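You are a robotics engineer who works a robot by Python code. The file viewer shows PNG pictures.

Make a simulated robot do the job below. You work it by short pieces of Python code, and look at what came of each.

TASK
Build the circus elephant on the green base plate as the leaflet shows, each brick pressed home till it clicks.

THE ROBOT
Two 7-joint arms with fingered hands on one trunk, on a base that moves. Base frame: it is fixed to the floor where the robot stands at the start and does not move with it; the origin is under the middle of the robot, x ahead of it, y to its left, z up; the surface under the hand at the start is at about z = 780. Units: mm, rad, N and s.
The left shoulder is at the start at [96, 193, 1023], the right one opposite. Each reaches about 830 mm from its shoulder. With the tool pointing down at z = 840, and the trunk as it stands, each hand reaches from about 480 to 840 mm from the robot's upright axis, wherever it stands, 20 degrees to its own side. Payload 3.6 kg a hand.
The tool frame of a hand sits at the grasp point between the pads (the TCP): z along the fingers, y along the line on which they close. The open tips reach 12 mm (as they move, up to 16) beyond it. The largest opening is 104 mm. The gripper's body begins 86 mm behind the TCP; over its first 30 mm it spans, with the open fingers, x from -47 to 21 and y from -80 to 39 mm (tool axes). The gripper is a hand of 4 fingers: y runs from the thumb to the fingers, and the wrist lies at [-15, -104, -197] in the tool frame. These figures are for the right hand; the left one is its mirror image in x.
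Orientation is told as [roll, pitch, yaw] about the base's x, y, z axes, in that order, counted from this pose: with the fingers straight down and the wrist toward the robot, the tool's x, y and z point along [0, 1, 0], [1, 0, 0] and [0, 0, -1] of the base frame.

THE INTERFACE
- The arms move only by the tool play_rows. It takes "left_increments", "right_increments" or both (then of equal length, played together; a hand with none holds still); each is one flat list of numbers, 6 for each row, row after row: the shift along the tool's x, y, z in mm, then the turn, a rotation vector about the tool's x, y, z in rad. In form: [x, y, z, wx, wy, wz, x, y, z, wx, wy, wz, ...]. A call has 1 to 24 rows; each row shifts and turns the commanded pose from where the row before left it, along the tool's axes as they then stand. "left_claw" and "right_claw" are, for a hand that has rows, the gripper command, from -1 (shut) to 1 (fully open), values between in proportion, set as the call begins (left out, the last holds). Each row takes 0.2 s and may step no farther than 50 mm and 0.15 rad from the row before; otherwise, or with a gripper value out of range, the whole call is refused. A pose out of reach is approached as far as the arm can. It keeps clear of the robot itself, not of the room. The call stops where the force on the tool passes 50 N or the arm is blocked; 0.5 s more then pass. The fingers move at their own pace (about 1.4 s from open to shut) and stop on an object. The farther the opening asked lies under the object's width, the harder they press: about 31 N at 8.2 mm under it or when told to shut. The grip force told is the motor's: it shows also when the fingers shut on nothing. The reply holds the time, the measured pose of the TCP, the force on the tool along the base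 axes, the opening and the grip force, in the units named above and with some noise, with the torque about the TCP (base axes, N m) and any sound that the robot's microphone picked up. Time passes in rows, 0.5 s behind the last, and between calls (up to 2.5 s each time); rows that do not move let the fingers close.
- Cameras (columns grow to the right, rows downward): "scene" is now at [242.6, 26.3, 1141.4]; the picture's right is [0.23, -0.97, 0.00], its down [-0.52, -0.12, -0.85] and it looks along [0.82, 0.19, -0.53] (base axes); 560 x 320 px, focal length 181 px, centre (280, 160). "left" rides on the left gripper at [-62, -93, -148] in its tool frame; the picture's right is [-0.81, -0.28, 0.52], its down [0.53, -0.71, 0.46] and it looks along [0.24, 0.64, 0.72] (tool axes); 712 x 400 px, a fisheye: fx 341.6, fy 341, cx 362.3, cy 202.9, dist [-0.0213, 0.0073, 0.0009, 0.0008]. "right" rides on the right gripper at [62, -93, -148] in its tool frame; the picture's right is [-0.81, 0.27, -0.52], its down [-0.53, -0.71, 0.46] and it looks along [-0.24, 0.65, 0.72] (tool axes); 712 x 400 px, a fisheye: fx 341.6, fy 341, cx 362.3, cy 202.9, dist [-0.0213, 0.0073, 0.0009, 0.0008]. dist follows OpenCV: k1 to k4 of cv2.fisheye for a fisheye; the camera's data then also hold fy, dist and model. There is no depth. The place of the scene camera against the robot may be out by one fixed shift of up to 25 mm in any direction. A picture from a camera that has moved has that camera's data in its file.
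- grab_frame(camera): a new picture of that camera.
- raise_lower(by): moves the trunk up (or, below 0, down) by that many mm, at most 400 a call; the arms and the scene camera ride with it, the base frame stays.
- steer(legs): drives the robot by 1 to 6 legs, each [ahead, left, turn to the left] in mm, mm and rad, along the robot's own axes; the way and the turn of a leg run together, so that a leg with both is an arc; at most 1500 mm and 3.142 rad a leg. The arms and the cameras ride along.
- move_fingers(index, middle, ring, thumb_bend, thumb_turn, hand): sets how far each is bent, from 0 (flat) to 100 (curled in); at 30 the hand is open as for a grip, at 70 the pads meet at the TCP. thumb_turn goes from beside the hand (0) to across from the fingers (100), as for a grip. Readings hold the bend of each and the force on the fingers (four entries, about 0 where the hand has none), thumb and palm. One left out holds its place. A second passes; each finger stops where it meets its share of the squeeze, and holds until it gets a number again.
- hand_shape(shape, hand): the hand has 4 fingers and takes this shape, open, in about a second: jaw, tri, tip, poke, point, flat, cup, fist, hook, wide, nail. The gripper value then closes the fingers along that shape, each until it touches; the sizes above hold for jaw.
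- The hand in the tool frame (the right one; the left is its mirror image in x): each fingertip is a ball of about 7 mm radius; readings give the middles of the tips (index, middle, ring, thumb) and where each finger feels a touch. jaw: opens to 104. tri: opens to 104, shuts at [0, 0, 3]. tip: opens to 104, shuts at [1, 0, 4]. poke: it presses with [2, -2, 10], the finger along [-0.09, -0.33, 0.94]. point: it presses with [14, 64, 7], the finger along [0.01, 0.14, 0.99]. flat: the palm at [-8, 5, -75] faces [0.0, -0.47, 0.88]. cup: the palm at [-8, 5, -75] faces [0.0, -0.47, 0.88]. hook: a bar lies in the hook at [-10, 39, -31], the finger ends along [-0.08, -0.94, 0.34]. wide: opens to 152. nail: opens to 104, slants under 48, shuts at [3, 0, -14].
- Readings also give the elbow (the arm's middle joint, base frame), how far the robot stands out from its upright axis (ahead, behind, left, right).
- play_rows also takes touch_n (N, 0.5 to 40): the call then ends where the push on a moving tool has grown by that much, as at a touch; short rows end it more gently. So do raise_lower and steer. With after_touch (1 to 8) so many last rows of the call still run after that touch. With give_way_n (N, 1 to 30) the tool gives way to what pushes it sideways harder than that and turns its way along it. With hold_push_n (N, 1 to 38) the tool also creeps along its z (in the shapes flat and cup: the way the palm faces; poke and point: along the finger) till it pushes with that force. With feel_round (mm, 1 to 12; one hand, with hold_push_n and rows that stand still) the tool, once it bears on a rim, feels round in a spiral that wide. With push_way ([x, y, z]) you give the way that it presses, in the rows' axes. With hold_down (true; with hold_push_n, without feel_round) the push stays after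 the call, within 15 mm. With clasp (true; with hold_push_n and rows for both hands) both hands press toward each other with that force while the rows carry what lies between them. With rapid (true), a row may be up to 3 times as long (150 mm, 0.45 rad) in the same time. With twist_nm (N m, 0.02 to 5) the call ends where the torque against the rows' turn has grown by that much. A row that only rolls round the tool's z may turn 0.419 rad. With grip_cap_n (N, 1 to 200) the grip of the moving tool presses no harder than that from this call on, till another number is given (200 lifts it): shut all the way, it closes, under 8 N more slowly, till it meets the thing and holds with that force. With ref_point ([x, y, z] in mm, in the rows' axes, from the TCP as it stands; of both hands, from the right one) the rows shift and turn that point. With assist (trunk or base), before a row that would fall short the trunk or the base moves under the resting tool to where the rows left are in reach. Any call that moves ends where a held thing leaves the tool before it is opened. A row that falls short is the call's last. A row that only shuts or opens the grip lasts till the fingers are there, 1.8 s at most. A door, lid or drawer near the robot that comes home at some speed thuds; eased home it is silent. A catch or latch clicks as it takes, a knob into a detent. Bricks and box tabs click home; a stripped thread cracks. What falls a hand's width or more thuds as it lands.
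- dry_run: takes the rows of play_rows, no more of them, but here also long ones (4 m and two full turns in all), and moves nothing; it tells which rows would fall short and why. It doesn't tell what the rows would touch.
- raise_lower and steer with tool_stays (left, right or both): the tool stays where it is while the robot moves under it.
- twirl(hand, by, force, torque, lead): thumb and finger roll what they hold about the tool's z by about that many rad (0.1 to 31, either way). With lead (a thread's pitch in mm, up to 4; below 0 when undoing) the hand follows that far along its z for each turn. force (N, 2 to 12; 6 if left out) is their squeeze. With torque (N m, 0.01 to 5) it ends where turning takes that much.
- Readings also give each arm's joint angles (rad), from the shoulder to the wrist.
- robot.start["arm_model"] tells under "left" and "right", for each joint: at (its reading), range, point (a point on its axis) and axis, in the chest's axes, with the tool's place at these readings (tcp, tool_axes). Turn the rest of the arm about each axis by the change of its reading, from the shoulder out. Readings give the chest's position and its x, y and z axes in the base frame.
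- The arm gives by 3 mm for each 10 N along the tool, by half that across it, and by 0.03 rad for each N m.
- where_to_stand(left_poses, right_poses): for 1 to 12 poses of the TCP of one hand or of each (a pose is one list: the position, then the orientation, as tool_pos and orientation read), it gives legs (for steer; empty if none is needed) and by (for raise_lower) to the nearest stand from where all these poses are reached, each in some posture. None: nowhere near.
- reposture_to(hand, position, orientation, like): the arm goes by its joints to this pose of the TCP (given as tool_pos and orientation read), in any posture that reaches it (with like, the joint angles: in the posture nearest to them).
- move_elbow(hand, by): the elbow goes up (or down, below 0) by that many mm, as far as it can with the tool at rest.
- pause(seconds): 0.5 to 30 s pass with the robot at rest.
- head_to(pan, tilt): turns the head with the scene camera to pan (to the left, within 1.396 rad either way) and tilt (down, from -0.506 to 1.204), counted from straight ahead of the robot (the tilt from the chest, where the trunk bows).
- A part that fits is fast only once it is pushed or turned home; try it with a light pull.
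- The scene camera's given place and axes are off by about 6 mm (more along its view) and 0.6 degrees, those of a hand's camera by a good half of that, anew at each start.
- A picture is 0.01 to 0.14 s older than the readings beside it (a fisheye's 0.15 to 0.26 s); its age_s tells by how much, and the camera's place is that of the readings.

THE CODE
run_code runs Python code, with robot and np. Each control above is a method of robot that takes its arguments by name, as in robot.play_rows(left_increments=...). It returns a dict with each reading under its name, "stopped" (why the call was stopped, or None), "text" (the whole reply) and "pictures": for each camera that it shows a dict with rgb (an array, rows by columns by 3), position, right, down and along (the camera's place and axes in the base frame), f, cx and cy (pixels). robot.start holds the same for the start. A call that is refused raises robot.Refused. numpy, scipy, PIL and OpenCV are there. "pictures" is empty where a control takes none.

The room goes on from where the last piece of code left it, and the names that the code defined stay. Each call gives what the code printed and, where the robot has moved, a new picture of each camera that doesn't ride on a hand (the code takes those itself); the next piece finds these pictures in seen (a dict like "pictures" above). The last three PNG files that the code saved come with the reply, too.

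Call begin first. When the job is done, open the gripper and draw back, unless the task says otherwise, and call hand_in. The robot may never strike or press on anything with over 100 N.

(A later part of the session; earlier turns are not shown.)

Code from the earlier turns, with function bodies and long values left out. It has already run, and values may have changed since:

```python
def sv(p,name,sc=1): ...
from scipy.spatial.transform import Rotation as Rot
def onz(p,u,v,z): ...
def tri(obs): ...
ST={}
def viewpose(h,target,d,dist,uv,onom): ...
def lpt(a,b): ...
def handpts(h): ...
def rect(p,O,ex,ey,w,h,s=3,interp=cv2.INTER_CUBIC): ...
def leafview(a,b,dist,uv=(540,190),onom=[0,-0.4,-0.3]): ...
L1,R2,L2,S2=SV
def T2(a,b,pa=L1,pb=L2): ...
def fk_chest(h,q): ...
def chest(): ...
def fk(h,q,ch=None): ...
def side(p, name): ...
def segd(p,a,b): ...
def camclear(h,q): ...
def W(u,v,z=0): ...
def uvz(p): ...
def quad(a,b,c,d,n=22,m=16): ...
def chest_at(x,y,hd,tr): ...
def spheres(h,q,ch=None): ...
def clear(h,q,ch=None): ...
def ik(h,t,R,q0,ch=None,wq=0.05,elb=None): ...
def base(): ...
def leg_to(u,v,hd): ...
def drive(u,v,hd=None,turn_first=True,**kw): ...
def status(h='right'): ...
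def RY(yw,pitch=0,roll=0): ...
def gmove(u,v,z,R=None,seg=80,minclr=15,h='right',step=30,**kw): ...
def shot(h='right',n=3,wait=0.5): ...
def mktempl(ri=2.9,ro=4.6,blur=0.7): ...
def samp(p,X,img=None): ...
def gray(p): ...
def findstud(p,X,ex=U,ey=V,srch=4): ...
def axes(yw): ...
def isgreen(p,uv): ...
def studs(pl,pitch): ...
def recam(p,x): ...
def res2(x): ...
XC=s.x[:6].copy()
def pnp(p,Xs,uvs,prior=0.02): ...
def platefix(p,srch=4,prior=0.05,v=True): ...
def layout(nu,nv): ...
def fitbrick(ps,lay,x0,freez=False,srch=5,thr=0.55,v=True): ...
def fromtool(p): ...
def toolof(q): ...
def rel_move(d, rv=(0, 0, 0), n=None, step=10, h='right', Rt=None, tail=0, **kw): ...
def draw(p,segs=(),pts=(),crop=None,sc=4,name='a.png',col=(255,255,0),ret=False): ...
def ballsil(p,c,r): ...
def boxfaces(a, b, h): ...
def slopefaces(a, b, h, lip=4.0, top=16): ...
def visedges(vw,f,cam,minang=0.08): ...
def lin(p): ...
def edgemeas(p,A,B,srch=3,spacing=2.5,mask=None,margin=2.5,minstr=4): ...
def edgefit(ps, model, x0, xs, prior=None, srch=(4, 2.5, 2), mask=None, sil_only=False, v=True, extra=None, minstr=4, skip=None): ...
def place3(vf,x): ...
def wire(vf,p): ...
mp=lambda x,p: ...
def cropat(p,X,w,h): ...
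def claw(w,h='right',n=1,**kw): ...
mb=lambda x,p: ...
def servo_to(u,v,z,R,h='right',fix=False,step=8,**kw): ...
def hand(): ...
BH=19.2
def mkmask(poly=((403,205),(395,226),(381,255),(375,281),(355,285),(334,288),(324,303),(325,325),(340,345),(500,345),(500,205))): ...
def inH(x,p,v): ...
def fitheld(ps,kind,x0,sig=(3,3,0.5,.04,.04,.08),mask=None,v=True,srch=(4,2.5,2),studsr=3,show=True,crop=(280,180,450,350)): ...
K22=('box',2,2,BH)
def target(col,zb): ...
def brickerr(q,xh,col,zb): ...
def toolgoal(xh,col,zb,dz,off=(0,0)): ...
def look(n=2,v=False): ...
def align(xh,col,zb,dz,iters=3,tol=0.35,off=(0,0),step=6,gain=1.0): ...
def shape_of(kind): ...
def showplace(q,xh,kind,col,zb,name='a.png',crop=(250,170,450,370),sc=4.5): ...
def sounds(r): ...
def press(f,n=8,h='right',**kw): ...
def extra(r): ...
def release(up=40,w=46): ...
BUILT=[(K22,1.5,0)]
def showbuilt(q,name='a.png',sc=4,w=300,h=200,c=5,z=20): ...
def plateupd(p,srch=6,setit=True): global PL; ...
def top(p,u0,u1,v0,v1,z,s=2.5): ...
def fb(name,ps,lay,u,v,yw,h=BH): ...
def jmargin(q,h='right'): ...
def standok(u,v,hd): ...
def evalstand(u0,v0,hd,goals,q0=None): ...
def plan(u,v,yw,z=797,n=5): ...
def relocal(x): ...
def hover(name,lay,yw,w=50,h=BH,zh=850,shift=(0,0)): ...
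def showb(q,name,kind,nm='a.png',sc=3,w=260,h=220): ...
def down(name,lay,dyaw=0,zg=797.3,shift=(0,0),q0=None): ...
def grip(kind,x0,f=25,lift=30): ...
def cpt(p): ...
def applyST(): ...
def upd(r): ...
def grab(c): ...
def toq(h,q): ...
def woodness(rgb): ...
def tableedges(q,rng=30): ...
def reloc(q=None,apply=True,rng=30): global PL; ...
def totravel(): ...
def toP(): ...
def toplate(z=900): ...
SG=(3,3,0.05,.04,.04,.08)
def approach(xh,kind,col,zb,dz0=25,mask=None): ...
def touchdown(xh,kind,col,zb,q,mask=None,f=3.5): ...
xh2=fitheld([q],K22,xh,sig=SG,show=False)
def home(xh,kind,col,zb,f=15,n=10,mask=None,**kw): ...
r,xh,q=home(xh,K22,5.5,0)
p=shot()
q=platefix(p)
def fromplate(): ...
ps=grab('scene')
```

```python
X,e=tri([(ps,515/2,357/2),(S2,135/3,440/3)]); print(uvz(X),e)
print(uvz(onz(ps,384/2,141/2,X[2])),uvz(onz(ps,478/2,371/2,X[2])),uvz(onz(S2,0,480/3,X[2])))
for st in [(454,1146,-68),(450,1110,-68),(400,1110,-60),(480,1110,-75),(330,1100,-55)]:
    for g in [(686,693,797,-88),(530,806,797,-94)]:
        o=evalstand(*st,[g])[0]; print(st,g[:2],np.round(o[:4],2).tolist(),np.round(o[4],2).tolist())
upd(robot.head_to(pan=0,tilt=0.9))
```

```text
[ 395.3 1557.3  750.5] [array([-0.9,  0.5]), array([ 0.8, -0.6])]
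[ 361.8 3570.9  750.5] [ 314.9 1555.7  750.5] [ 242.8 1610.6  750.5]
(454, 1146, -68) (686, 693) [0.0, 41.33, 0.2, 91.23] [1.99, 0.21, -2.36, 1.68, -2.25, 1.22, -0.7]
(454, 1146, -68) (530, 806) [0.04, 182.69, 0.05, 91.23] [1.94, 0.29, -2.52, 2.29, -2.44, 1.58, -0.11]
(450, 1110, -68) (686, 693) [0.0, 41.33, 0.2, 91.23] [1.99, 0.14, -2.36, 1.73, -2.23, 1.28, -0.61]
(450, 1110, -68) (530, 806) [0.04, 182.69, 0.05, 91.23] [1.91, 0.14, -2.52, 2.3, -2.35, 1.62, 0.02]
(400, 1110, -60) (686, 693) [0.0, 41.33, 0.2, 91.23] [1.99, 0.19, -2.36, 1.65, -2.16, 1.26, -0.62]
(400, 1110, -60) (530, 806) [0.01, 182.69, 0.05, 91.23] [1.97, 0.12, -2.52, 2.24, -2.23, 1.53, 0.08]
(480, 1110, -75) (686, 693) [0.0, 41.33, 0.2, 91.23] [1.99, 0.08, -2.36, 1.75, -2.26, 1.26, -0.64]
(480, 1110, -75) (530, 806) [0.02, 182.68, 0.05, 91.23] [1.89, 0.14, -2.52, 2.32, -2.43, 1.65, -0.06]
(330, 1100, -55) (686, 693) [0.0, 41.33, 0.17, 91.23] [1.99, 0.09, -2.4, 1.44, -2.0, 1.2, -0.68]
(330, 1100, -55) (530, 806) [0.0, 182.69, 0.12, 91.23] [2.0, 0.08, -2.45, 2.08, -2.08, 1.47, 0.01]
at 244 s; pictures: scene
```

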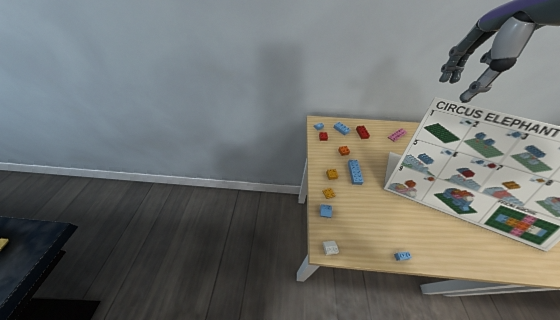

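```python
drive(200,1040,-62); drive(430,1130); status(); reloc(apply=False)
gmove(640,740,1080,RY(-70)); gmove(670,720,950,RY(-88))
K26=('box',2,6,BH)
q,ok=hover('b26',layout(2,6),-88.3,zh=855); showb(q,'b26',K26,w=360,h=260,sc=2.5)
```

```text
base [ 195.5 1038.1    0. ] -62.1 None 248.6
base [ 428.2 1128.5    0. ] -62.0 None 251.6
uvz [ 530.3  578.7 1160.2] ori [-0.002, 0.004, -0.995] F [ 0.3 -0.1 -0.6] w 46.0 g 0.0 clr 227 16 cam 91 elb [ 197.  670. 1231.] q [1.97, 1.26, -1.07, 2.08, -1.87, 1.64, -2.22] 
reloc {'back': 34, 'right': 0, 'left': 0, 'front': 0} [-3.9  0. ] -0.31 med 0.17
uvz [ 640.7  740.5 1081.2] ori [-0.002, -0.001, -1.227] F [ 0.6 -0.4  0.4] w 46.0 g 0.1 clr 185 16 cam 91 elb [ 375.  650. 1260.] q [2.14, 0.7, -1.51, 2.31, -1.97, 1.87, -1.22] 
uvz [669.8 719.6 950.4] ori [0.007, -0.002, -1.538] F [ 0.6 -0.   0.2] w 46.0 g 0.0 clr 108 16 cam 91 elb [ 422.  657. 1210.] q [1.98, 0.53, -1.82, 2.07, -2.18, 1.78, -0.86] 
uvz [686.3 693.  927.9] ori [0.001, 0.003, -1.545] F [-0.5 -0.  -0.7] w 48.6 g 0.1 clr 73 16 cam 91 elb [ 424.  656. 1202.] q [1.95, 0.52, -1.84, 1.94, -2.22, 1.69, -0.94] 
uvz [673.2 700.2 855.6] ori [0.001, 0.003, -1.547] F [-0.1 -0.2 -0.3] w 48.6 g 0.0 clr 60 16 cam 91 elb [ 428.  665. 1166.] q [1.83, 0.5, -1.95, 1.9, -2.36, 1.61, -0.85] 
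fit [690.52, 690.49, 801.8] yaw -88.09 n 11 rms 0.33
at 260 s; pictures: scene, a.png
```

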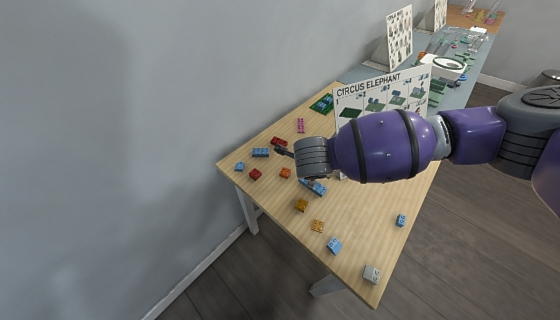

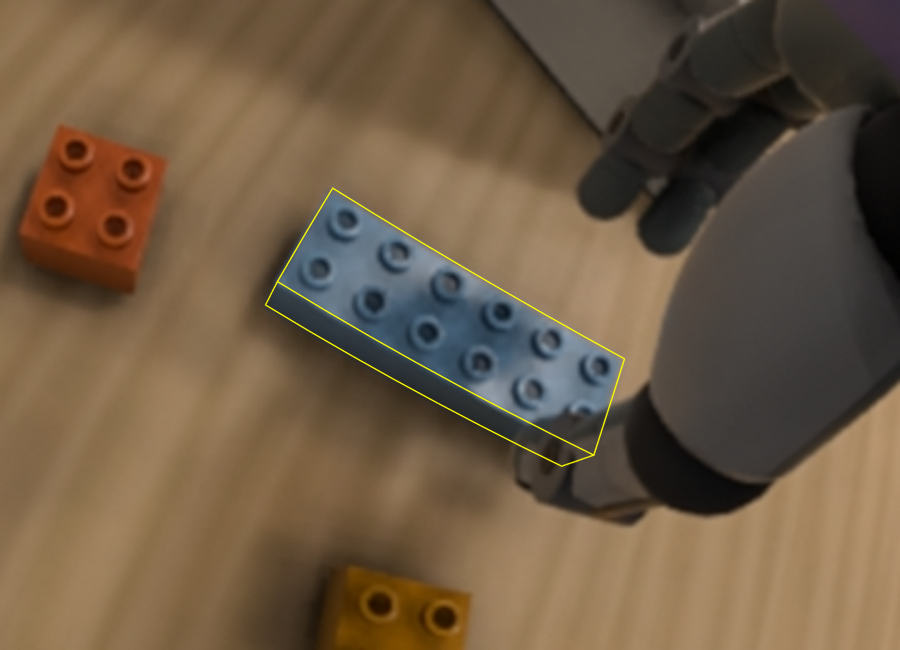

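```python
q,ok=down('b26',layout(2,6),shift=(1.5,0),zg=795.5)
if ok: xh,q2=grip(K26,[-2,0,0,0,0,0],f=30)
xh=fitheld([q2],K26,xh,sig=SG,crop=(220,150,450,350))
```

```text
fit [689.45, 689.8, 801.8] yaw -88.33 n 8 rms 0.38
uvz [688.6 689.6 795.4] ori [0.0, -0.01, -1.538] F [-0.3  0.   0.1] w 48.6 g 0.2 clr 38 16 cam 91 elb [ 445.  680. 1132.] q [1.72, 0.42, -2.0, 1.7, -2.45, 1.49, -0.86] 
tool [689.3 688.3 794.6] [  0.1  -0.5 -88.2] brick [689.5 688.3]
{'wrist_force': [-0.5, 0.3, 0.3], 'moment': [0.02, -0.01, 0.0], 'width': 21.3, 'finger_force': 30.5, 'bend': [62.0, 62.0, 100.0, 59.0, 100.0], 'finger forces': [15.5, 12.7, 0.0, 0.0, 28.1, 0.0], 'fingertips': [[8.1, 17.3, 4.2], [-8.7, 18.4, 2.6], [-25.2, -3.8, -65.4], [-0.4, -21.7, 2.4]], 'touch': [[7.3, 13.7, 3.6], [-7.8, 13.5, 3.0], None, [0.1, -17.6, 2.4]]} []
{'wrist_force': [-0.2, 0.5, -0.2], 'moment': [-0.04, -0.02, 0.02], 'width': 21.1, 'finger_force': 29.9, 'bend': [61.0, 62.0, 100.0, 59.0, 100.0], 'finger forces': [16.2, 12.8, 0.0, 0.0, 29.1, 0.1], 'fingertips': [[8.1, 17.3, 4.2], [-8.7, 18.4, 2.6], [-25.4, -4.0, -65.5], [0.9, -21.7, 2.3]], 'touch': [[8.4, 13.8, 3.8], [-7.7, 14.3, 2.6], None, [0.4, -18.3, 3.1]]} []
held [-1.11, 0.44, -16.45] rot deg [-0.73, 0.86, 0.84] studs 6 res [ 0.3  0.   0.  -0.1 -0.3  0.8  0.   0. ]
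held [-1.1, 0.41, -16.45] rot deg [-0.79, 0.86, 0.82] studs 6 res [ 0.3  0.  -0.  -0.1 -0.3  0.8  0.   0. ]
at 272 s; pictures: scene, a.png
```

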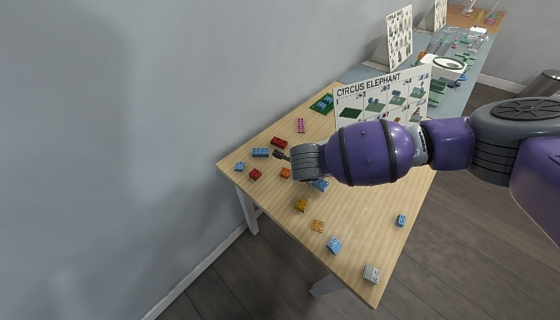

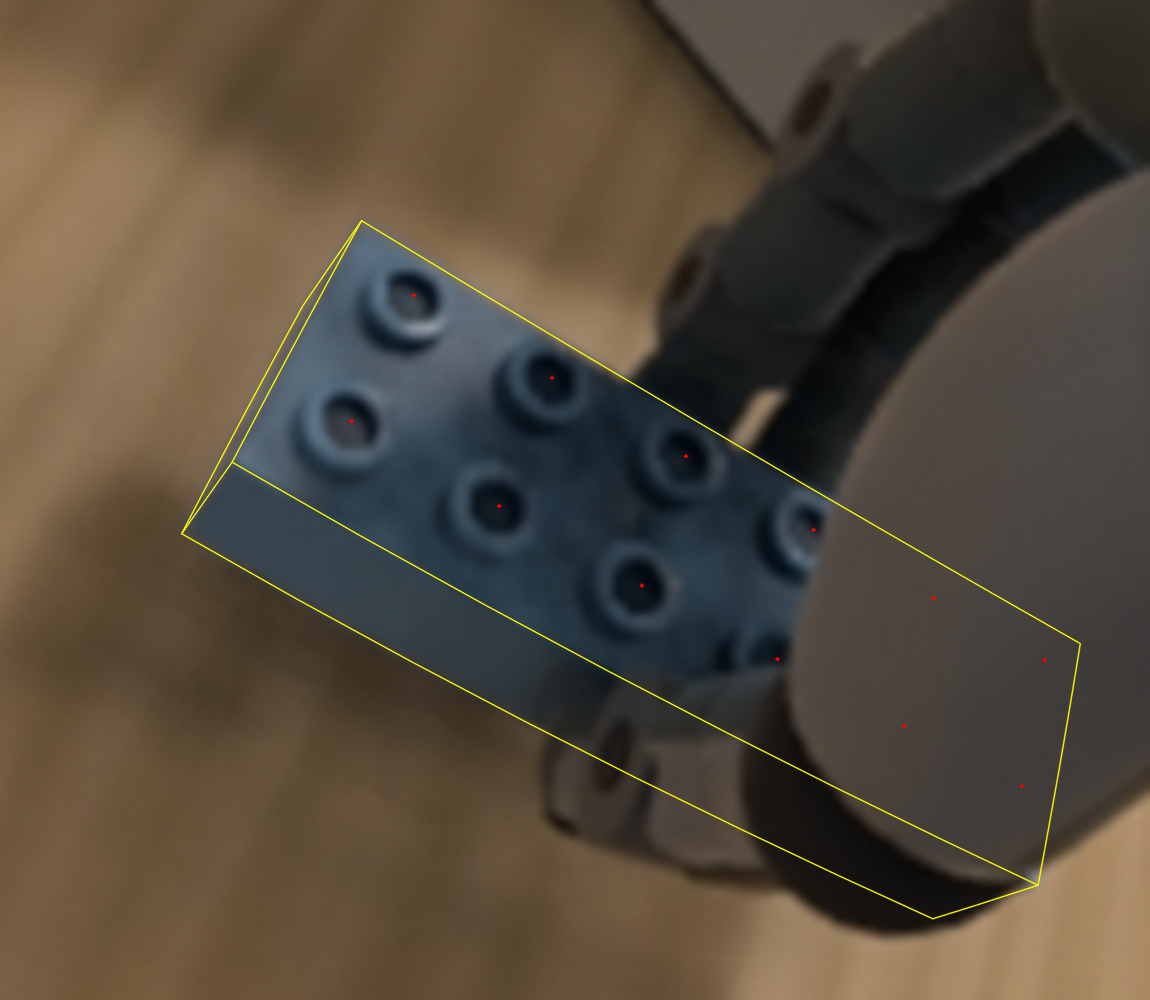

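```python
def toP():
    b,h=base(); b=uvz(b)
    if b[0]>210 and b[1]>900: drive(200,1045)
    b=uvz(base()[0])
    if b[1]>960: drive(110,930)
    drive(110,330,25); drive(205,300); drive(243,298); status()
gmove(670,720,950); gmove(620,740,1100,RY(-70)); totravel(); toP(); toplate()
p=shot(); plateupd(p,srch=7); q=platefix(p); showbuilt(q,sc=2.5,name='b.png')
xh,q=approach(xh,K26,3.5,BH)
showplace(q,xh,K26,3.5,BH,sc=3.5,crop=(200,150,450,370)); status()
```

```text
uvz [669.6 718.3 949.8] ori [0.001, -0.01, -1.538] F [ 0.3 -0.7 -0.2] w 21.0 g 30.0 clr 108 16 cam 91 elb [ 424.  657. 1210.] q [1.98, 0.53, -1.83, 2.08, -2.19, 1.78, -0.86] 
uvz [ 621.5  739.2 1099.4] ori [0.002, -0.004, -1.225] F [-0.2  0.8 -0.3] w 20.8 g 30.0 clr 204 16 cam 91 elb [ 341.  654. 1307.] q [2.36, 0.77, -1.66, 2.37, -1.86, 1.75, -1.2] 
uvz [ 530.4  580.6 1161.6] ori [0.008, 0.001, -1.0] F [ 0.6 -0.3  0.6] w 20.6 g 29.7 clr 228 16 cam 91 elb [ 186.  680. 1267.] q [2.43, 1.29, -1.59, 2.09, -1.79, 1.49, -2.17] 
base [ 199.3 1048.2    0. ] -61.9 None 282.1
base [108.8 926.2   0. ] -62.2 None 284.1
base [125.5 333.7   0. ] 26.0 None 292.3
base [201.7 299.    0. ] 26.2 None 294.0
base [241.9 293.    0. ] 26.3 None 295.3
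uvz [ 796.9  379.2 1160.8] ori [0.006, -0.002, 0.541] F [ 0.  -0.1  0.3] w 20.5 g 30.2 clr 136 16 cam 91 elb [ 687.   40. 1266.] q [2.43, 1.29, -1.59, 2.09, -1.79, 1.5, -2.17] 
uvz [ 848.7  261.3 1147.6] ori [0.003, 0.003, 0.172] F [ 0.4 -0.5  0.3] w 20.5 g 29.8 clr 148 3 cam 91 elb [ 646.  -22. 1235.] q [2.39, 1.54, -1.55, 2.07, -1.91, 1.62, -2.14] 
uvz [ 882.2  224.7 1001.1] ori [0.0, -0.001, -0.001] F [ 0.3 -0.2  0.2] w 20.1 g 29.4 clr 125 13 cam 91 elb [ 633.  -41. 1216.] q [2.08, 1.64, -1.74, 2.05, -2.22, 1.27, -1.89] 
uvz [893.4 201.6 898.1] ori [-0.001, -0.003, 0.001] F [0.1 0.2 0. ] w 20.0 g 29.6 clr 92 10 cam 91 elb [ 640.  -36. 1208.] q [1.87, 1.6, -1.87, 1.92, -2.42, 0.97, -1.72] 
plate [922.  250.3] 2.44 moved from start [5.1 1.5] n 38 med 0.17
platefix n 38 rms 0.2 dx [-0.6 -1.1 -0.8] [-0.0029, 0.003, -0.0022]
held [-1.27, 0.21, -16.46] rot deg [-0.21, 1.34, -0.17] studs 6 res [ 0.1 -0.5 -0.  -0.4 -0.3 -0.8  0.4 -0.1]
uvz [919.3 273.4 863.9] ori [0.003, -0.029, 0.048] F [ 0.3 -0.4  0.6] w 19.5 g 30.2 clr 82 10 cam 91 elb [ 685.   31. 1194.] q [1.85, 1.34, -1.95, 1.75, -2.48, 0.92, -1.58] 
plate [920.2 248.9] 2.37 moved from start [3.3 0.1] n 28 med 0.11
 err [-1.23, 0.46, 43.74] [-0.44, -0.38, -0.02]
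 err [1.74, 1.42, 26.42] [-0.09, -0.08, -0.04]
 err [1.76, 1.53, 26.86] [0.01, 0.02, -0.02]
 err [-0.0, -0.07, 8.51] [0.01, -0.05, -0.02]
held [-1.44, 1.73, -16.46] rot deg [-0.4, 1.13, 0.41] studs 6 res [ 0.   0.   0.1 -0.5  0.  -0.9  0.2 -0.3]
 err [-0.1, 0.64, 8.57] [-0.06, -0.06, 0.27]
 err [-0.09, 0.62, 8.57] [-0.07, -0.06, 0.27]
 err [-0.81, 0.06, 7.25] [-0.22, -0.14, 0.27]
 err [0.31, 0.05, 8.29] [0.25, 0.1, -0.27]
uvz [921.3 273.  828.2] ori [0.014, -0.018, 0.035] F [-0.3 -0.2  0.6] w 19.4 g 29.7 clr 78 10 cam 91 elb [ 694.   46. 1184.] q [1.76, 1.29, -1.96, 1.66, -2.53, 0.84, -1.5]
at 312 s; pictures: scene, b.png, a.png
```

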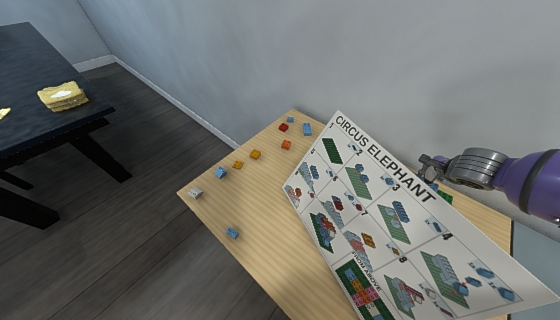

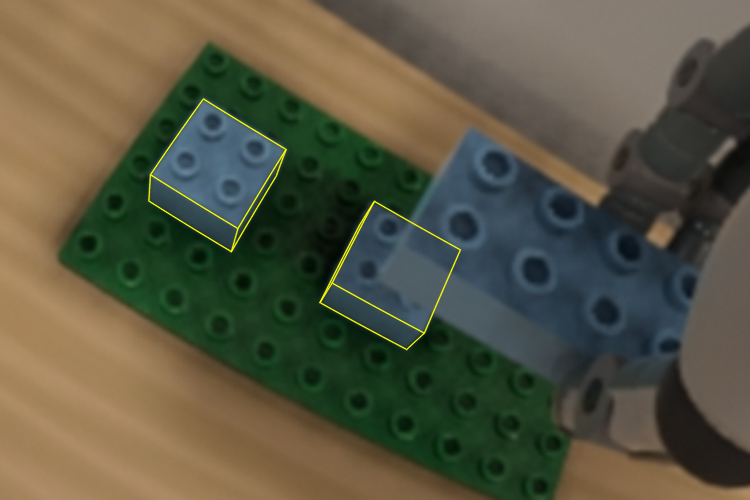

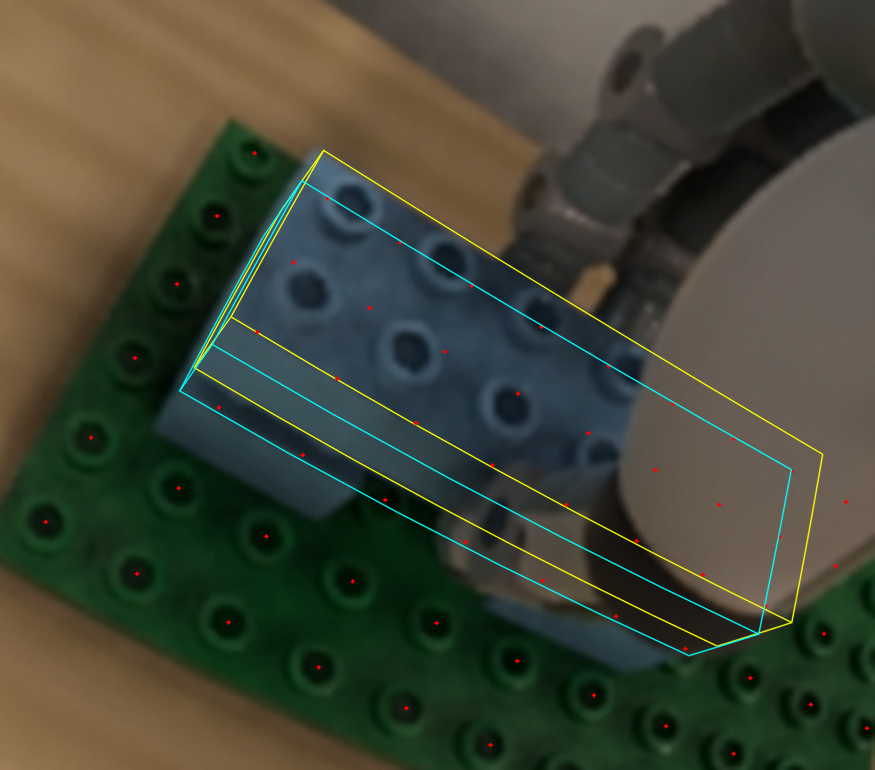

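```python
def align2(xh,kind,col,zb,dz,iters=3,tol=0.5,gain=0.7,mask=None,sig=(1.5,1.5,0.05,.015,.015,.025)):
    for i in range(iters+1):
        q=look(); xh=fitheld([q],kind,xh,sig=sig,show=False,mask=mask,v=False); e,a=brickerr(q,xh,col,zb); print(' err',e.round(2).tolist(),a.round(2).tolist(),'held',xh[:2].round(2).tolist(),np.degrees(xh[3:]).round(1).tolist())
        if i==iters or (np.hypot(e[0],e[1])<tol and abs(e[2]-dz)<1.5 and abs(a).max()<0.8): break
        tg,Rg=toolgoal(xh,col,zb,dz); t,Rt=toolof(q); d=uvz(tg-t); g=gain if np.linalg.norm(d)<4 else 1
        r=rel_move(d*g,uvz(Rot.from_matrix(Rg@Rt.T).as_rotvec())*g,step=5,Rt=Rt,touch_n=4)
        if r['stopped']: print(r['stopped']); q=look(); break
    return xh,q
xh,q=align2(xh,K26,3.5,BH,7.5)
xh,q=touchdown(xh,K26,3.5,BH,q); showplace(q,xh,K26,3.5,BH,sc=3.5,crop=(200,150,450,370)); hand()
```

```text
err [0.15, 0.75, 8.24] [0.19, 0.21, 0.04] held [-1.53, 1.75] [-0.3, 1.3, 0.4]
 err [-0.53, 0.05, 7.05] [0.01, 0.05, -0.04] held [-1.47, 1.7] [-0.4, 1.1, 0.4]
 err [0.35, -0.05, 7.14] [0.8, 0.5, 1.53] held [-1.37, 1.04] [0.2, 1.6, 1.9]
 err [-0.45, -0.17, 7.21] [0.73, 0.07, 0.99] held [-1.31, 1.28] [0.8, 1.6, 2.3]
uvz [922.6 271.2 823.9] ori [0.004, -0.027, 0.018] F [-0.6  0.9  0.2] w 20.1 g 30.0 clr 75 10 cam 91 elb [ 693.   46. 1183.] q [1.75, 1.27, -1.95, 1.66, -2.55, 0.86, -1.46] stopped in row 10 (right hand): the force on the tool changed by as much as was asked; the commanded pose now lies on the row's line, as far along as the tool got
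held [-0.73, -0.7, -16.47] rot deg [0.19, 2.29, 3.34] studs 6 res [ 0.  -0.1 -0.  -0.1 -0.1 -0.4  0.1 -0. ]
at touch [0.11, -1.05, 4.03] [0.07, 0.74, 0.86]
{'wrist_force': [0.4, 0.1, 0.0], 'moment': [0.02, 0.01, -0.03], 'width': 19.5, 'finger_force': 29.6, 'bend': [61.0, 61.0, 100.0, 59.0, 100.0], 'finger forces': [14.5, 15.4, 0.1, 0.1, 29.9, 0.1], 'fingertips': [[8.9, 18.7, 3.2], [-6.9, 18.9, 4.2], [-25.4, -4.0, -65.5], [-1.6, -20.6, 3.7]], 'touch': [[9.1, 14.0, 4.3], [-7.7, 16.9, 4.0], None, [-1.8, -17.1, 3.0]]} []
at 319 s; pictures: scene, a.png
```

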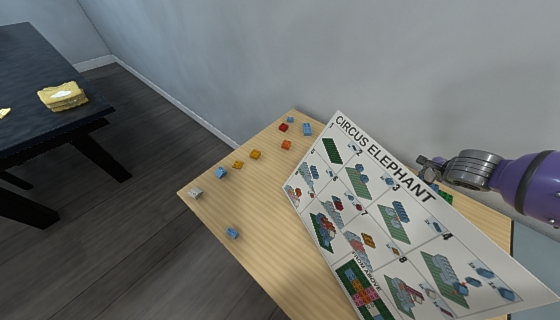

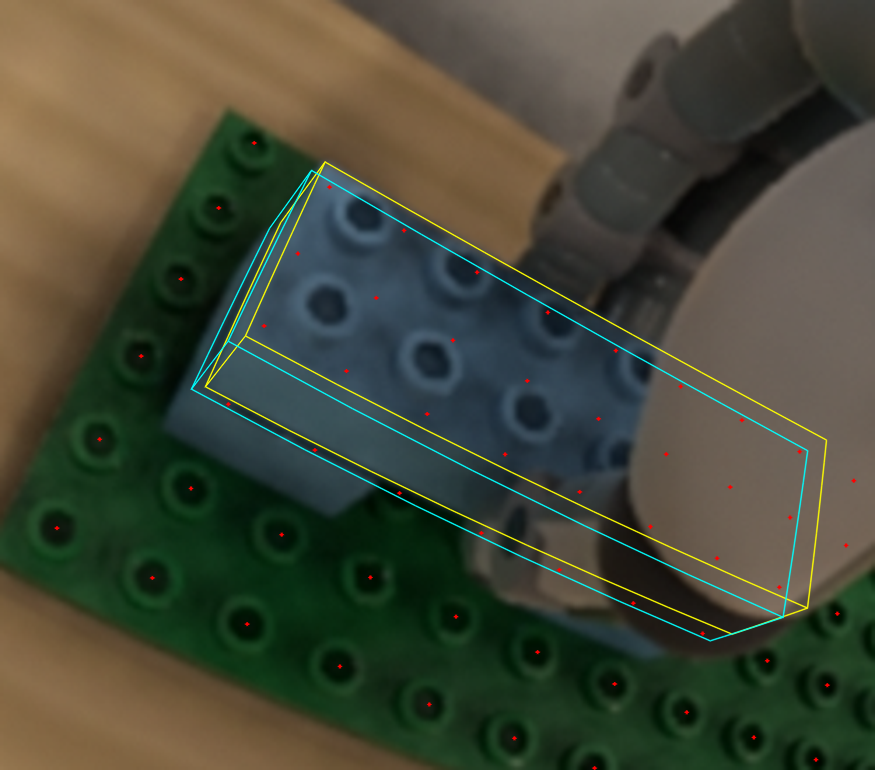

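```python
def home(xh,kind,col,zb,f=15,n=10,mask=None,crop=(220,160,450,370),**kw):
    r=press(f,n,**kw); status(); print(extra(r)); 
    p=shot(); plateupd(p); q=platefix(p,v=False); xh2=fitheld([q],kind,xh,sig=SG,show=False,mask=mask); e,a=brickerr(q,xh2,col,zb); print('pressed',e.round(2).tolist(),a.round(2).tolist())
    showplace(q,xh2,kind,col,zb,sc=3.5,crop=crop); return r,xh2,q
r,xh,q=home(xh,K26,3.5,BH,f=20,n=12,crop=(200,150,450,370)); hand()
```

```text
uvz [921.6 270.4 822.3] ori [0.008, -0.033, 0.017] F [-3.1 -3.4 20.2] w 20.8 g 30.0 clr 73 10 cam 91 elb [ 693.   49. 1180.] q [1.74, 1.27, -1.95, 1.65, -2.56, 0.85, -1.45] 
{'stopped': None, 'clock': 321.7}
plate [921.7 248.6] 3.61 moved from start [ 4.8 -0.2] n 27 med 0.16
held [-0.61, -0.75, -16.46] rot deg [0.72, 1.85, 5.7] studs 6 res [-0.4  0.  -0.2 -0.1  0.4 -0.2 -0.3 -0.4]
pressed [0.92, -1.33, 2.46] [0.73, -0.06, 3.0]
{'wrist_force': [-3.9, -2.3, 19.5], 'moment': [0.02, 0.14, -0.03], 'width': 20.8, 'finger_force': 29.9, 'bend': [63.0, 62.0, 100.0, 58.0, 100.0], 'finger forces': [15.2, 15.3, 0.0, 0.0, 34.7, 0.0], 'fingertips': [[8.7, 17.2, 4.5], [-7.1, 17.9, 3.2], [-25.4, -4.0, -65.5], [-2.8, -22.5, 3.3]], 'touch': [[9.1, 13.4, 3.7], [-8.2, 15.3, 2.9], None, [-2.1, -18.0, 2.9]]} []
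at 322 s; pictures: scene, a.png
```

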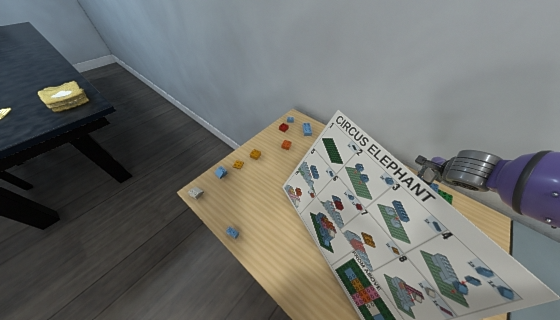

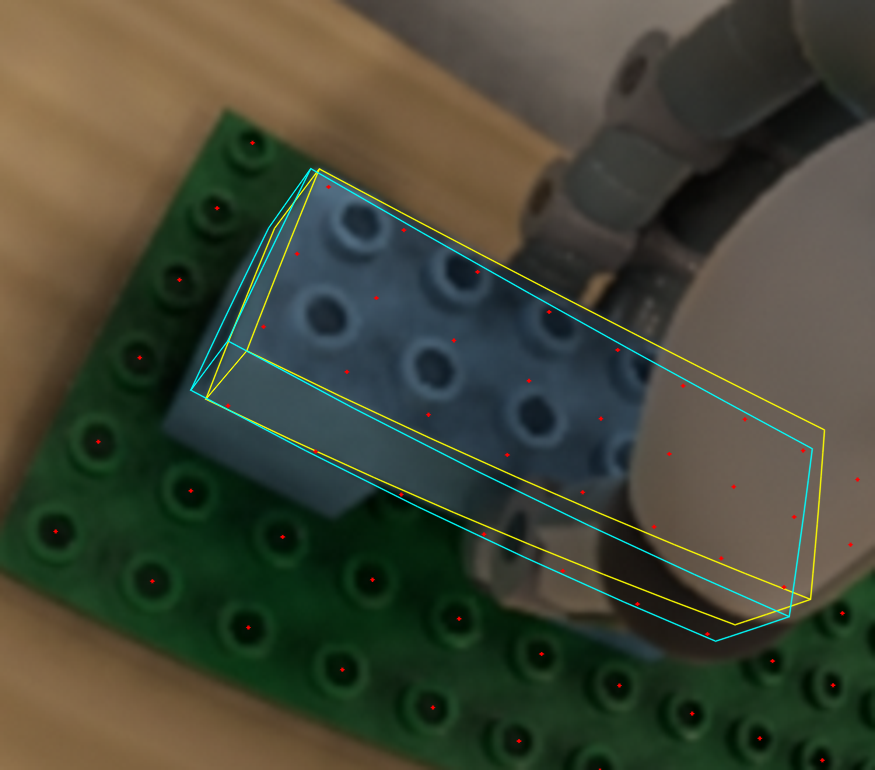

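```python
rel_move([0,0,6],n=3); rel_move([0,0,6],n=3); status()
claw(0,n=3,grip_cap_n=20)
for i in range(5):
    q=platefix(shot(wait=1.5,n=1),v=False); xh=fitheld([q],K26,xh,sig=(1.5,1.5,0.05,.015,.015,.04),show=False); print(ST['right_fingertips'],ST['right_finger_force'],brickerr(q,xh,3.5,BH))
```

```text
uvz [922.5 271.3 824.2] ori [0.006, -0.026, 0.019] F [-1.2  0.1 -0.5] w 20.6 g 30.0 clr 75 10 cam 91 elb [ 695.   46. 1180.] q [1.74, 1.27, -1.94, 1.66, -2.55, 0.86, -1.47] 
held [-1.42, -0.81, -16.47] rot deg [0.44, 1.67, 4.31] studs 6 res [-0.2 -0.1 -0.  -0.1  0.1 -0.4 -0.  -0.3]
[[8.7, 17.2, 4.5], [-8.4, 19.5, 3.1], [-25.4, -4.0, -65.5], [-2.1, -21.8, 2.9]] 19.6 (array([-0.2, -1.7,  4.4]), array([0.4, 0.1, 1.7]))
held [-1.28, -1.26, -16.47] rot deg [0.54, 1.88, 5.9] studs 6 res [-0.   0.   0.  -0.1  0.1 -0.2 -0.  -0.3]
[[8.7, 17.2, 4.5], [-8.4, 19.5, 3.1], [-25.4, -4.0, -65.5], [-3.0, -22.1, 1.9]] 19.9 (array([-0.1, -2.2,  4.3]), array([0.5, 0.3, 3.3]))
held [-1.26, -1.26, -16.46] rot deg [0.54, 1.88, 5.93] studs 6 res [-0.  -0.   0.  -0.1  0.2 -0.2 -0.1 -0.4]
[[8.7, 17.2, 4.5], [-8.4, 19.5, 3.1], [-25.4, -4.0, -65.5], [-3.0, -22.1, 1.9]] 20.1 (array([-0. , -2.2,  4.3]), array([0.5, 0.3, 3.3]))
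held [-1.27, -1.25, -16.46] rot deg [0.52, 1.9, 5.91] studs 6 res [-0.  -0.  -0.  -0.2  0.1 -0.2 -0.1 -0.4]
[[8.7, 17.2, 4.5], [-8.4, 19.5, 3.1], [-25.4, -4.0, -65.5], [-3.0, -22.1, 1.9]] 20.1 (array([-0.1, -2.2,  4.3]), array([0.4, 0.3, 3.3]))
held [-1.29, -1.26, -16.46] rot deg [0.52, 1.94, 5.84] studs 6 res [-0.  -0.   0.  -0.2  0.2 -0.3 -0.  -0.3]
[[8.7, 17.2, 4.5], [-8.4, 19.5, 3.1], [-25.4, -4.0, -65.5], [-3.0, -22.1, 1.9]] 20.3 (array([-0.1, -2.2,  4.3]), array([0.4, 0.4, 3.2]))
at 333 s; pictures: scene
```

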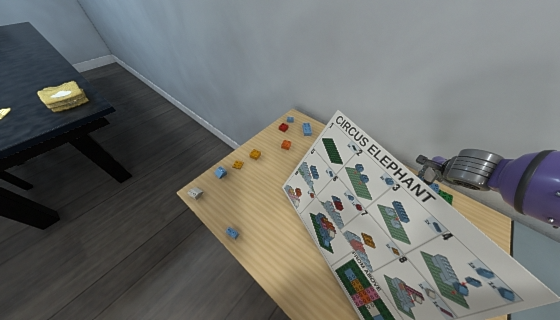

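```python
rel_move([0,0,4],n=2)
xh,q=align2(xh,K26,3.5,BH,7.5,iters=4,sig=(1.5,1.5,0.05,.015,.015,.04))
xh,q=touchdown(xh,K26,3.5,BH,q); showplace(q,xh,K26,3.5,BH,sc=3.5,crop=(200,150,450,370)); hand()
```

```text
err [-0.72, -1.5, 7.67] [0.36, 0.67, 3.02] held [-1.41, -1.26] [0.5, 2.1, 5.7]
 err [-0.28, -0.88, 7.99] [-0.57, 0.09, 1.25] held [-1.76, -1.31] [0.1, 2.1, 5.7]
 err [-0.32, -0.39, 7.75] [0.1, 0.05, 0.38] held [-1.7, -1.38] [0.1, 2.1, 5.8]
 err [-0.2, -0.42, 8.23] [0.3, 0.0, -0.09] held [-1.72, -1.36] [0.2, 2.1, 5.8]
uvz [922.6 273.5 822.5] ori [0.008, -0.034, -0.036] F [ 0.7 -0.6  0.5] w 21.8 g 20.1 clr 72 10 cam 91 elb [ 694.   55. 1177.] q [1.73, 1.25, -1.92, 1.66, -2.56, 0.92, -1.4] stopped in row 10 (right hand): the force on the tool changed by as much as was asked; the commanded pose now lies on the row's line, as far along as the tool got
held [-1.85, -1.43, -16.46] rot deg [0.15, 0.83, 4.86] studs 6 res [ 0.1 -0.  -0.  -0.2 -0.  -0.2  0.  -0.4]
at touch [0.42, 0.11, 2.99] [0.11, -1.12, -0.09]
{'wrist_force': [-0.9, -0.1, 0.1], 'moment': [0.01, -0.02, -0.03], 'width': 21.8, 'finger_force': 20.5, 'bend': [63.0, 62.0, 100.0, 59.0, 100.0], 'finger forces': [10.2, 9.2, 0.0, 0.0, 19.4, 0.1], 'fingertips': [[7.7, 15.9, 3.7], [-8.6, 17.6, 2.9], [-25.4, -4.0, -65.5], [-3.0, -22.7, 3.1]], 'touch': [[8.3, 12.5, 4.7], [-9.0, 12.9, 2.9], None, [-3.1, -18.4, 3.2]]} []
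at 340 s; pictures: scene, a.png
```

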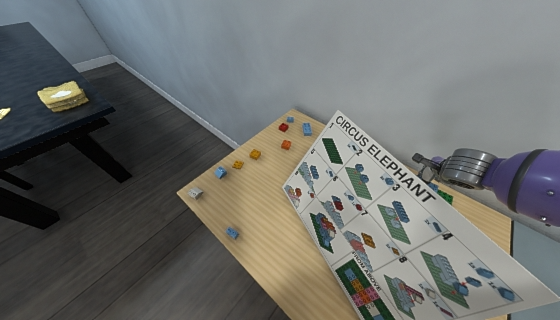

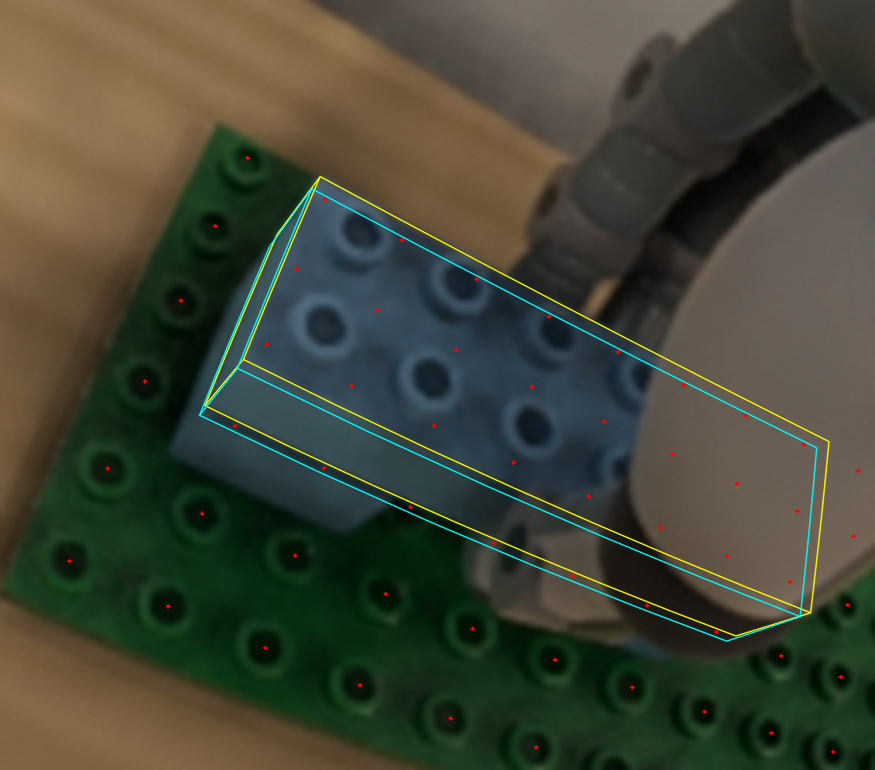

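```python
r,xh,q=home(xh,K26,3.5,BH,f=12,n=8,crop=(200,150,450,370)); hand()
if not r.get('heard'):
    r,xh,q=home(xh,K26,3.5,BH,f=22,n=10,crop=(200,150,450,370),grip_cap_n=26); hand()
```

```text
uvz [922.7 273.7 820.7] ori [0.011, -0.036, -0.04] F [-1.5 -2.5 11.6] w 22.0 g 19.9 clr 71 10 cam 91 elb [ 696.   53. 1177.] q [1.72, 1.25, -1.92, 1.65, -2.57, 0.91, -1.4] 
{'stopped': None, 'clock': 341.8}
plate [921.7 250.3] 2.79 moved from start [4.8 1.4] n 26 med 0.24
held [-1.4, -1.81, -16.45] rot deg [0.49, 1.23, 5.22] studs 6 res [-0.3 -0.2  0.2  0.1  0.  -0.2 -0.5 -0.4]
pressed [1.02, 0.09, 1.69] [0.51, -0.82, 0.14]
{'wrist_force': [-1.6, -1.7, 11.4], 'moment': [0.0, 0.04, -0.06], 'width': 22.0, 'finger_force': 19.9, 'bend': [63.0, 63.0, 100.0, 58.0, 100.0], 'finger forces': [10.3, 10.0, 0.0, 0.1, 22.0, 0.0], 'fingertips': [[7.7, 15.9, 3.7], [-8.5, 18.1, 2.2], [-25.4, -4.0, -65.5], [-3.0, -22.7, 3.1]], 'touch': [[8.1, 11.9, 4.3], [-9.6, 13.8, 2.9], None, [-3.0, -18.9, 2.8]]} []
uvz [923.6 274.4 817.3] ori [0.014, -0.04, -0.038] F [-3.7 -2.7 21.9] w 22.0 g 26.0 clr 70 10 cam 91 elb [ 693.   57. 1174.] q [1.71, 1.24, -1.92, 1.64, -2.58, 0.9, -1.39] 
{'stopped': None, 'clock': 344.5}
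plate [921.4 249.9] 2.87 moved from start [4.5 1.1] n 27 med 0.14
held [-1.42, -1.76, -16.44] rot deg [1.41, 1.54, 5.24] studs 6 res [-0.9 -0.2 -0.1 -0.   0.5 -0.1 -1.2 -0.2]
pressed [1.42, 0.2, -2.2] [1.63, -0.93, 0.22]
{'wrist_force': [-4.6, -1.1, 21.3], 'moment': [-0.03, 0.15, -0.06], 'width': 22.0, 'finger_force': 26.1, 'bend': [64.0, 63.0, 100.0, 58.0, 100.0], 'finger forces': [14.1, 12.4, 0.0, 0.1, 30.2, 0.1], 'fingertips': [[7.9, 15.7, 2.3], [-8.9, 17.1, 2.5], [-25.4, -4.0, -65.5], [-4.7, -22.5, 2.9]], 'touch': [[7.2, 11.7, 2.7], [-8.8, 14.2, 1.6], None, [-3.0, -18.8, 2.5]]} []
at 345 s; pictures: scene, a.png
```

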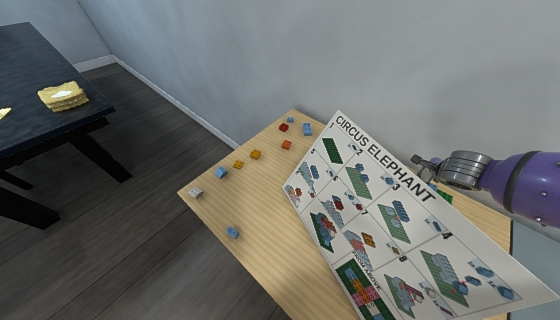

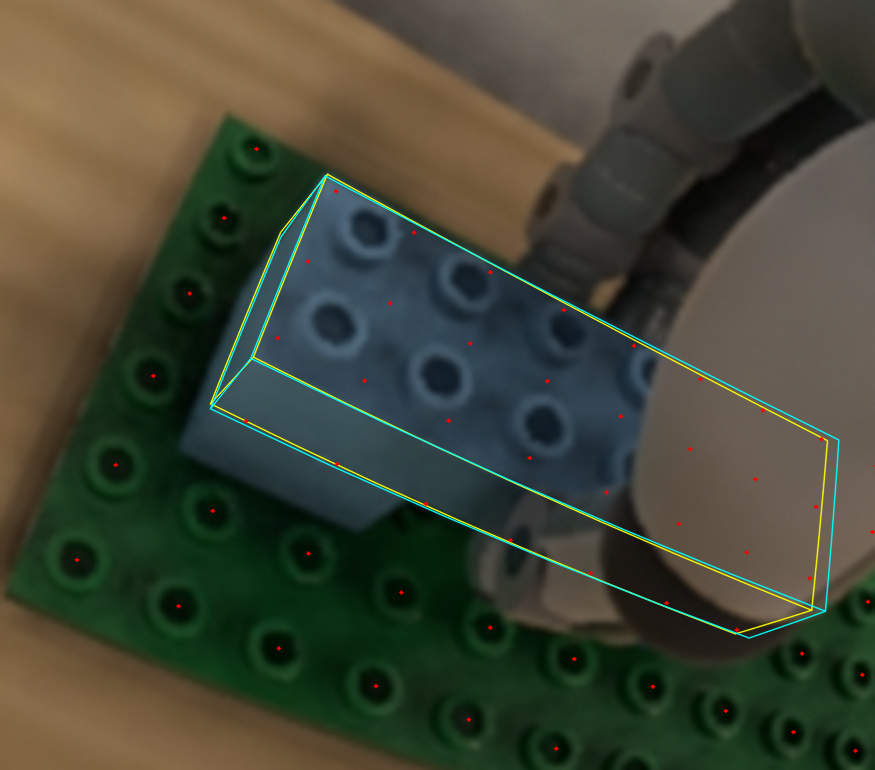

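```python
r,xh,q=home(xh,K26,3.5,BH,f=32,n=10,crop=(200,150,450,370),grip_cap_n=31); hand()
```

```text
>>> HEARD click, pop, pop, pop
uvz [926.8 271.1 798.9] ori [-0.001, -0.049, -0.044] F [-4.2 -5.9 31.2] w 15.5 g 30.6 clr 66 10 cam 91 elb [ 698.   65. 1165.] q [1.66, 1.2, -1.92, 1.57, -2.61, 0.87, -1.35] 
{'stopped': None, 'clock': 347.4, 'heard': 'click, pop, pop, pop'}
plate [926.2 250.6] 3.04 moved from start [9.3 1.8] n 24 med 0.38
held [0.47, -0.56, -16.44] rot deg [5.28, 1.78, 6.82] studs 1 res [-3.8  0.3]
pressed [2.08, -2.74, -21.83] [4.77, -1.34, 1.25]
{'wrist_force': [-5.3, -7.7, 31.3], 'moment': [-0.19, 0.06, -0.13], 'width': 14.9, 'finger_force': 31.1, 'bend': [69.0, 71.0, 100.0, 62.0, 100.0], 'finger forces': [38.8, 16.3, 15.8, 0.1, 49.8, 0.1], 'fingertips': [[11.2, 9.7, 2.1], [-8.1, 7.2, -0.5], [-24.7, -3.3, -66.2], [1.5, -15.9, 1.0]], 'touch': [[11.4, 11.5, 2.4], [-8.1, 12.1, -2.2], [-27.4, 13.4, -30.4], [2.3, -16.9, -3.1]]} []
at 348 s; pictures: scene, a.png
```

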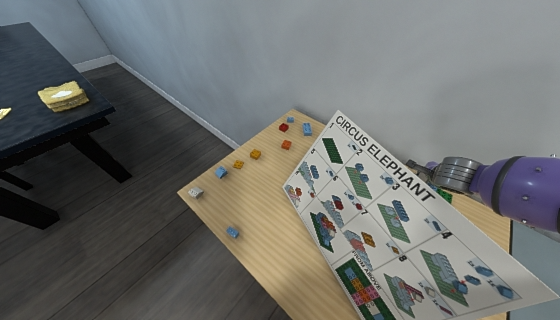

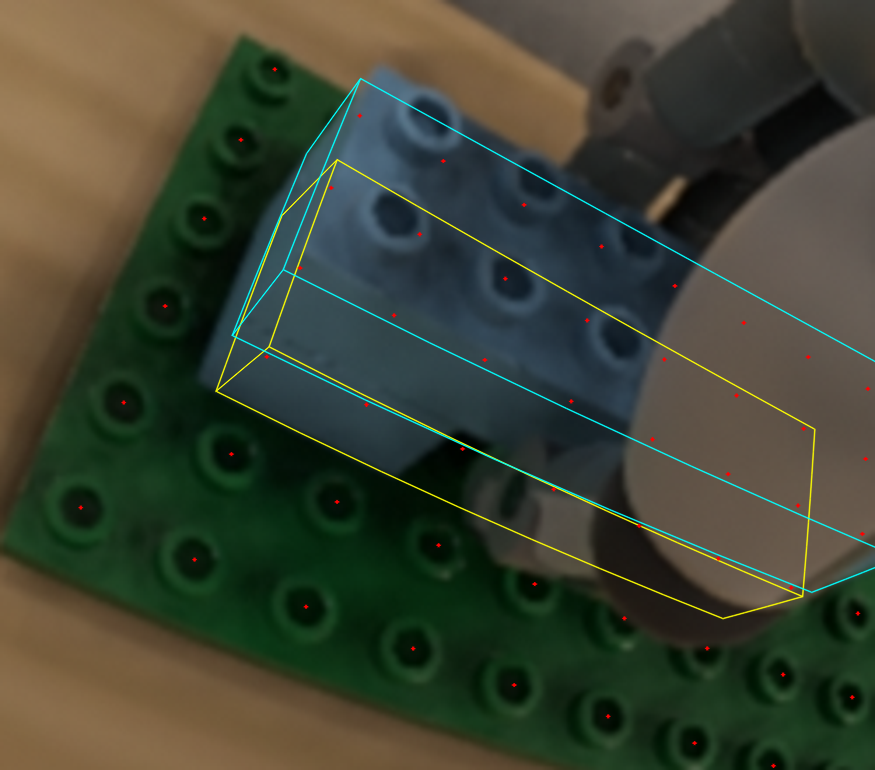

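```python
sv(q,'b.png',1.5)
r=claw(0,n=1,grip_cap_n=4); status(); hand()
for i in range(4):
    if ST['right_wrist_force'][2]<5: break
    rel_move([0,0,min(4,0.25*ST['right_wrist_force'][2])],n=2); status(); hand()
p=shot(); draw(recam(p,XC),crop=(200,130,480,380),sc=3)
```

```text
uvz [926.2 271.5 796.4] ori [0.001, -0.049, -0.043] F [-3.  -7.7 30.9] w 17.8 g 6.5 clr 66 10 cam 91 elb [ 698.   64. 1166.] q [1.66, 1.2, -1.92, 1.58, -2.62, 0.87, -1.35] 
{'wrist_force': [-4.9, -6.6, 30.9], 'moment': [-0.1, 0.16, 0.0], 'width': 17.8, 'finger_force': 6.5, 'bend': [67.0, 71.0, 100.0, 62.0, 100.0], 'finger forces': [8.2, 17.9, 27.3, 0.1, 25.7, 0.0], 'fingertips': [[8.1, 12.5, 2.4], [-8.9, 8.4, -0.1], [-24.7, -3.3, -66.2], [-0.3, -16.2, 0.8]], 'touch': [[8.7, 12.2, -3.8], [-9.5, 11.9, -1.9], [-25.8, 14.0, -31.1], [2.2, -16.6, 1.3]]} []
uvz [928.4 274.3 797.7] ori [0.004, -0.05, -0.043] F [ 3.3 -1.9 23.4] w 18.5 g 4.1 clr 67 10 cam 91 elb [ 696.   63. 1165.] q [1.65, 1.2, -1.92, 1.58, -2.62, 0.87, -1.35] 
{'wrist_force': [2.7, -2.7, 23.4], 'moment': [-0.29, -0.03, -0.01], 'width': 18.5, 'finger_force': 4.1, 'bend': [65.0, 70.0, 100.0, 62.0, 100.0], 'finger forces': [5.0, 18.2, 19.2, 0.0, 6.8, 0.2], 'fingertips': [[9.0, 13.3, 4.6], [-9.1, 10.5, 0.8], [-24.9, -4.1, -63.8], [-0.5, -15.8, 1.2]], 'touch': [[9.0, 14.2, -3.0], [-8.6, 12.2, 1.0], [-25.0, 13.7, -31.3], [1.6, -16.7, -1.8]]} []
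uvz [927.8 274.4 797.9] ori [0.002, -0.049, -0.041] F [ 3.8 -1.7 16.4] w 18.7 g 3.9 clr 67 10 cam 91 elb [ 698.   65. 1166.] q [1.66, 1.2, -1.91, 1.58, -2.62, 0.88, -1.35] 
{'wrist_force': [3.2, -2.6, 16.4], 'moment': [-0.26, 0.0, 0.0], 'width': 18.7, 'finger_force': 3.9, 'bend': [64.0, 69.0, 100.0, 62.0, 100.0], 'finger forces': [5.5, 17.3, 15.0, 0.0, 3.1, 0.1], 'fingertips': [[9.2, 13.8, 3.5], [-9.1, 10.5, 0.8], [-25.2, -5.0, -64.0], [-0.5, -15.8, 1.2]], 'touch': [[8.8, 13.8, -3.7], [-9.0, 13.2, 0.6], [-26.2, 13.8, -31.8], [0.1, -15.9, -7.9]]} []
uvz [925.3 274.7 799.2] ori [0.002, -0.046, -0.04] F [ 3.6 -1.7  8.1] w 18.8 g 4.1 clr 67 10 cam 91 elb [ 700.   63. 1166.] q [1.66, 1.21, -1.91, 1.59, -2.61, 0.88, -1.35] 
{'wrist_force': [3.0, -2.6, 8.1], 'moment': [-0.19, 0.0, 0.02], 'width': 18.8, 'finger_force': 4.1, 'bend': [64.0, 69.0, 100.0, 62.0, 100.0], 'finger forces': [5.6, 16.7, 8.4, 0.1, 3.1, 0.0], 'fingertips': [[9.2, 13.8, 3.5], [-9.1, 10.5, 0.8], [-25.2, -5.2, -62.7], [-0.5, -15.8, 1.2]], 'touch': [[9.3, 15.2, -2.9], [-9.1, 13.0, 1.2], [-26.7, 14.3, -29.7], [-0.7, -15.0, -9.2]]} []
uvz [925.3 274.3 799.2] ori [0.001, -0.042, -0.038] F [ 0.7 -0.8  4.3] w 18.7 g 4.0 clr 67 10 cam 91 elb [ 698.   62. 1167.] q [1.66, 1.21, -1.91, 1.59, -2.61, 0.88, -1.36] 
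{'wrist_force': [0.5, -1.0, 4.3], 'moment': [-0.11, 0.0, -0.02], 'width': 18.7, 'finger_force': 4.0, 'bend': [64.0, 69.0, 100.0, 62.0, 100.0], 'finger forces': [5.0, 16.1, 5.9, 0.1, 3.2, 0.0], 'fingertips': [[9.2, 13.8, 3.5], [-9.1, 10.5, 0.8], [-25.2, -5.2, -62.7], [-0.5, -15.8, 1.2]], 'touch': [[9.2, 15.1, -3.2], [-9.1, 13.0, 1.4], [-25.9, 14.9, -30.8], [-0.3, -15.0, -7.4]]} []
at 352 s; pictures: scene, b.png, a.png
```

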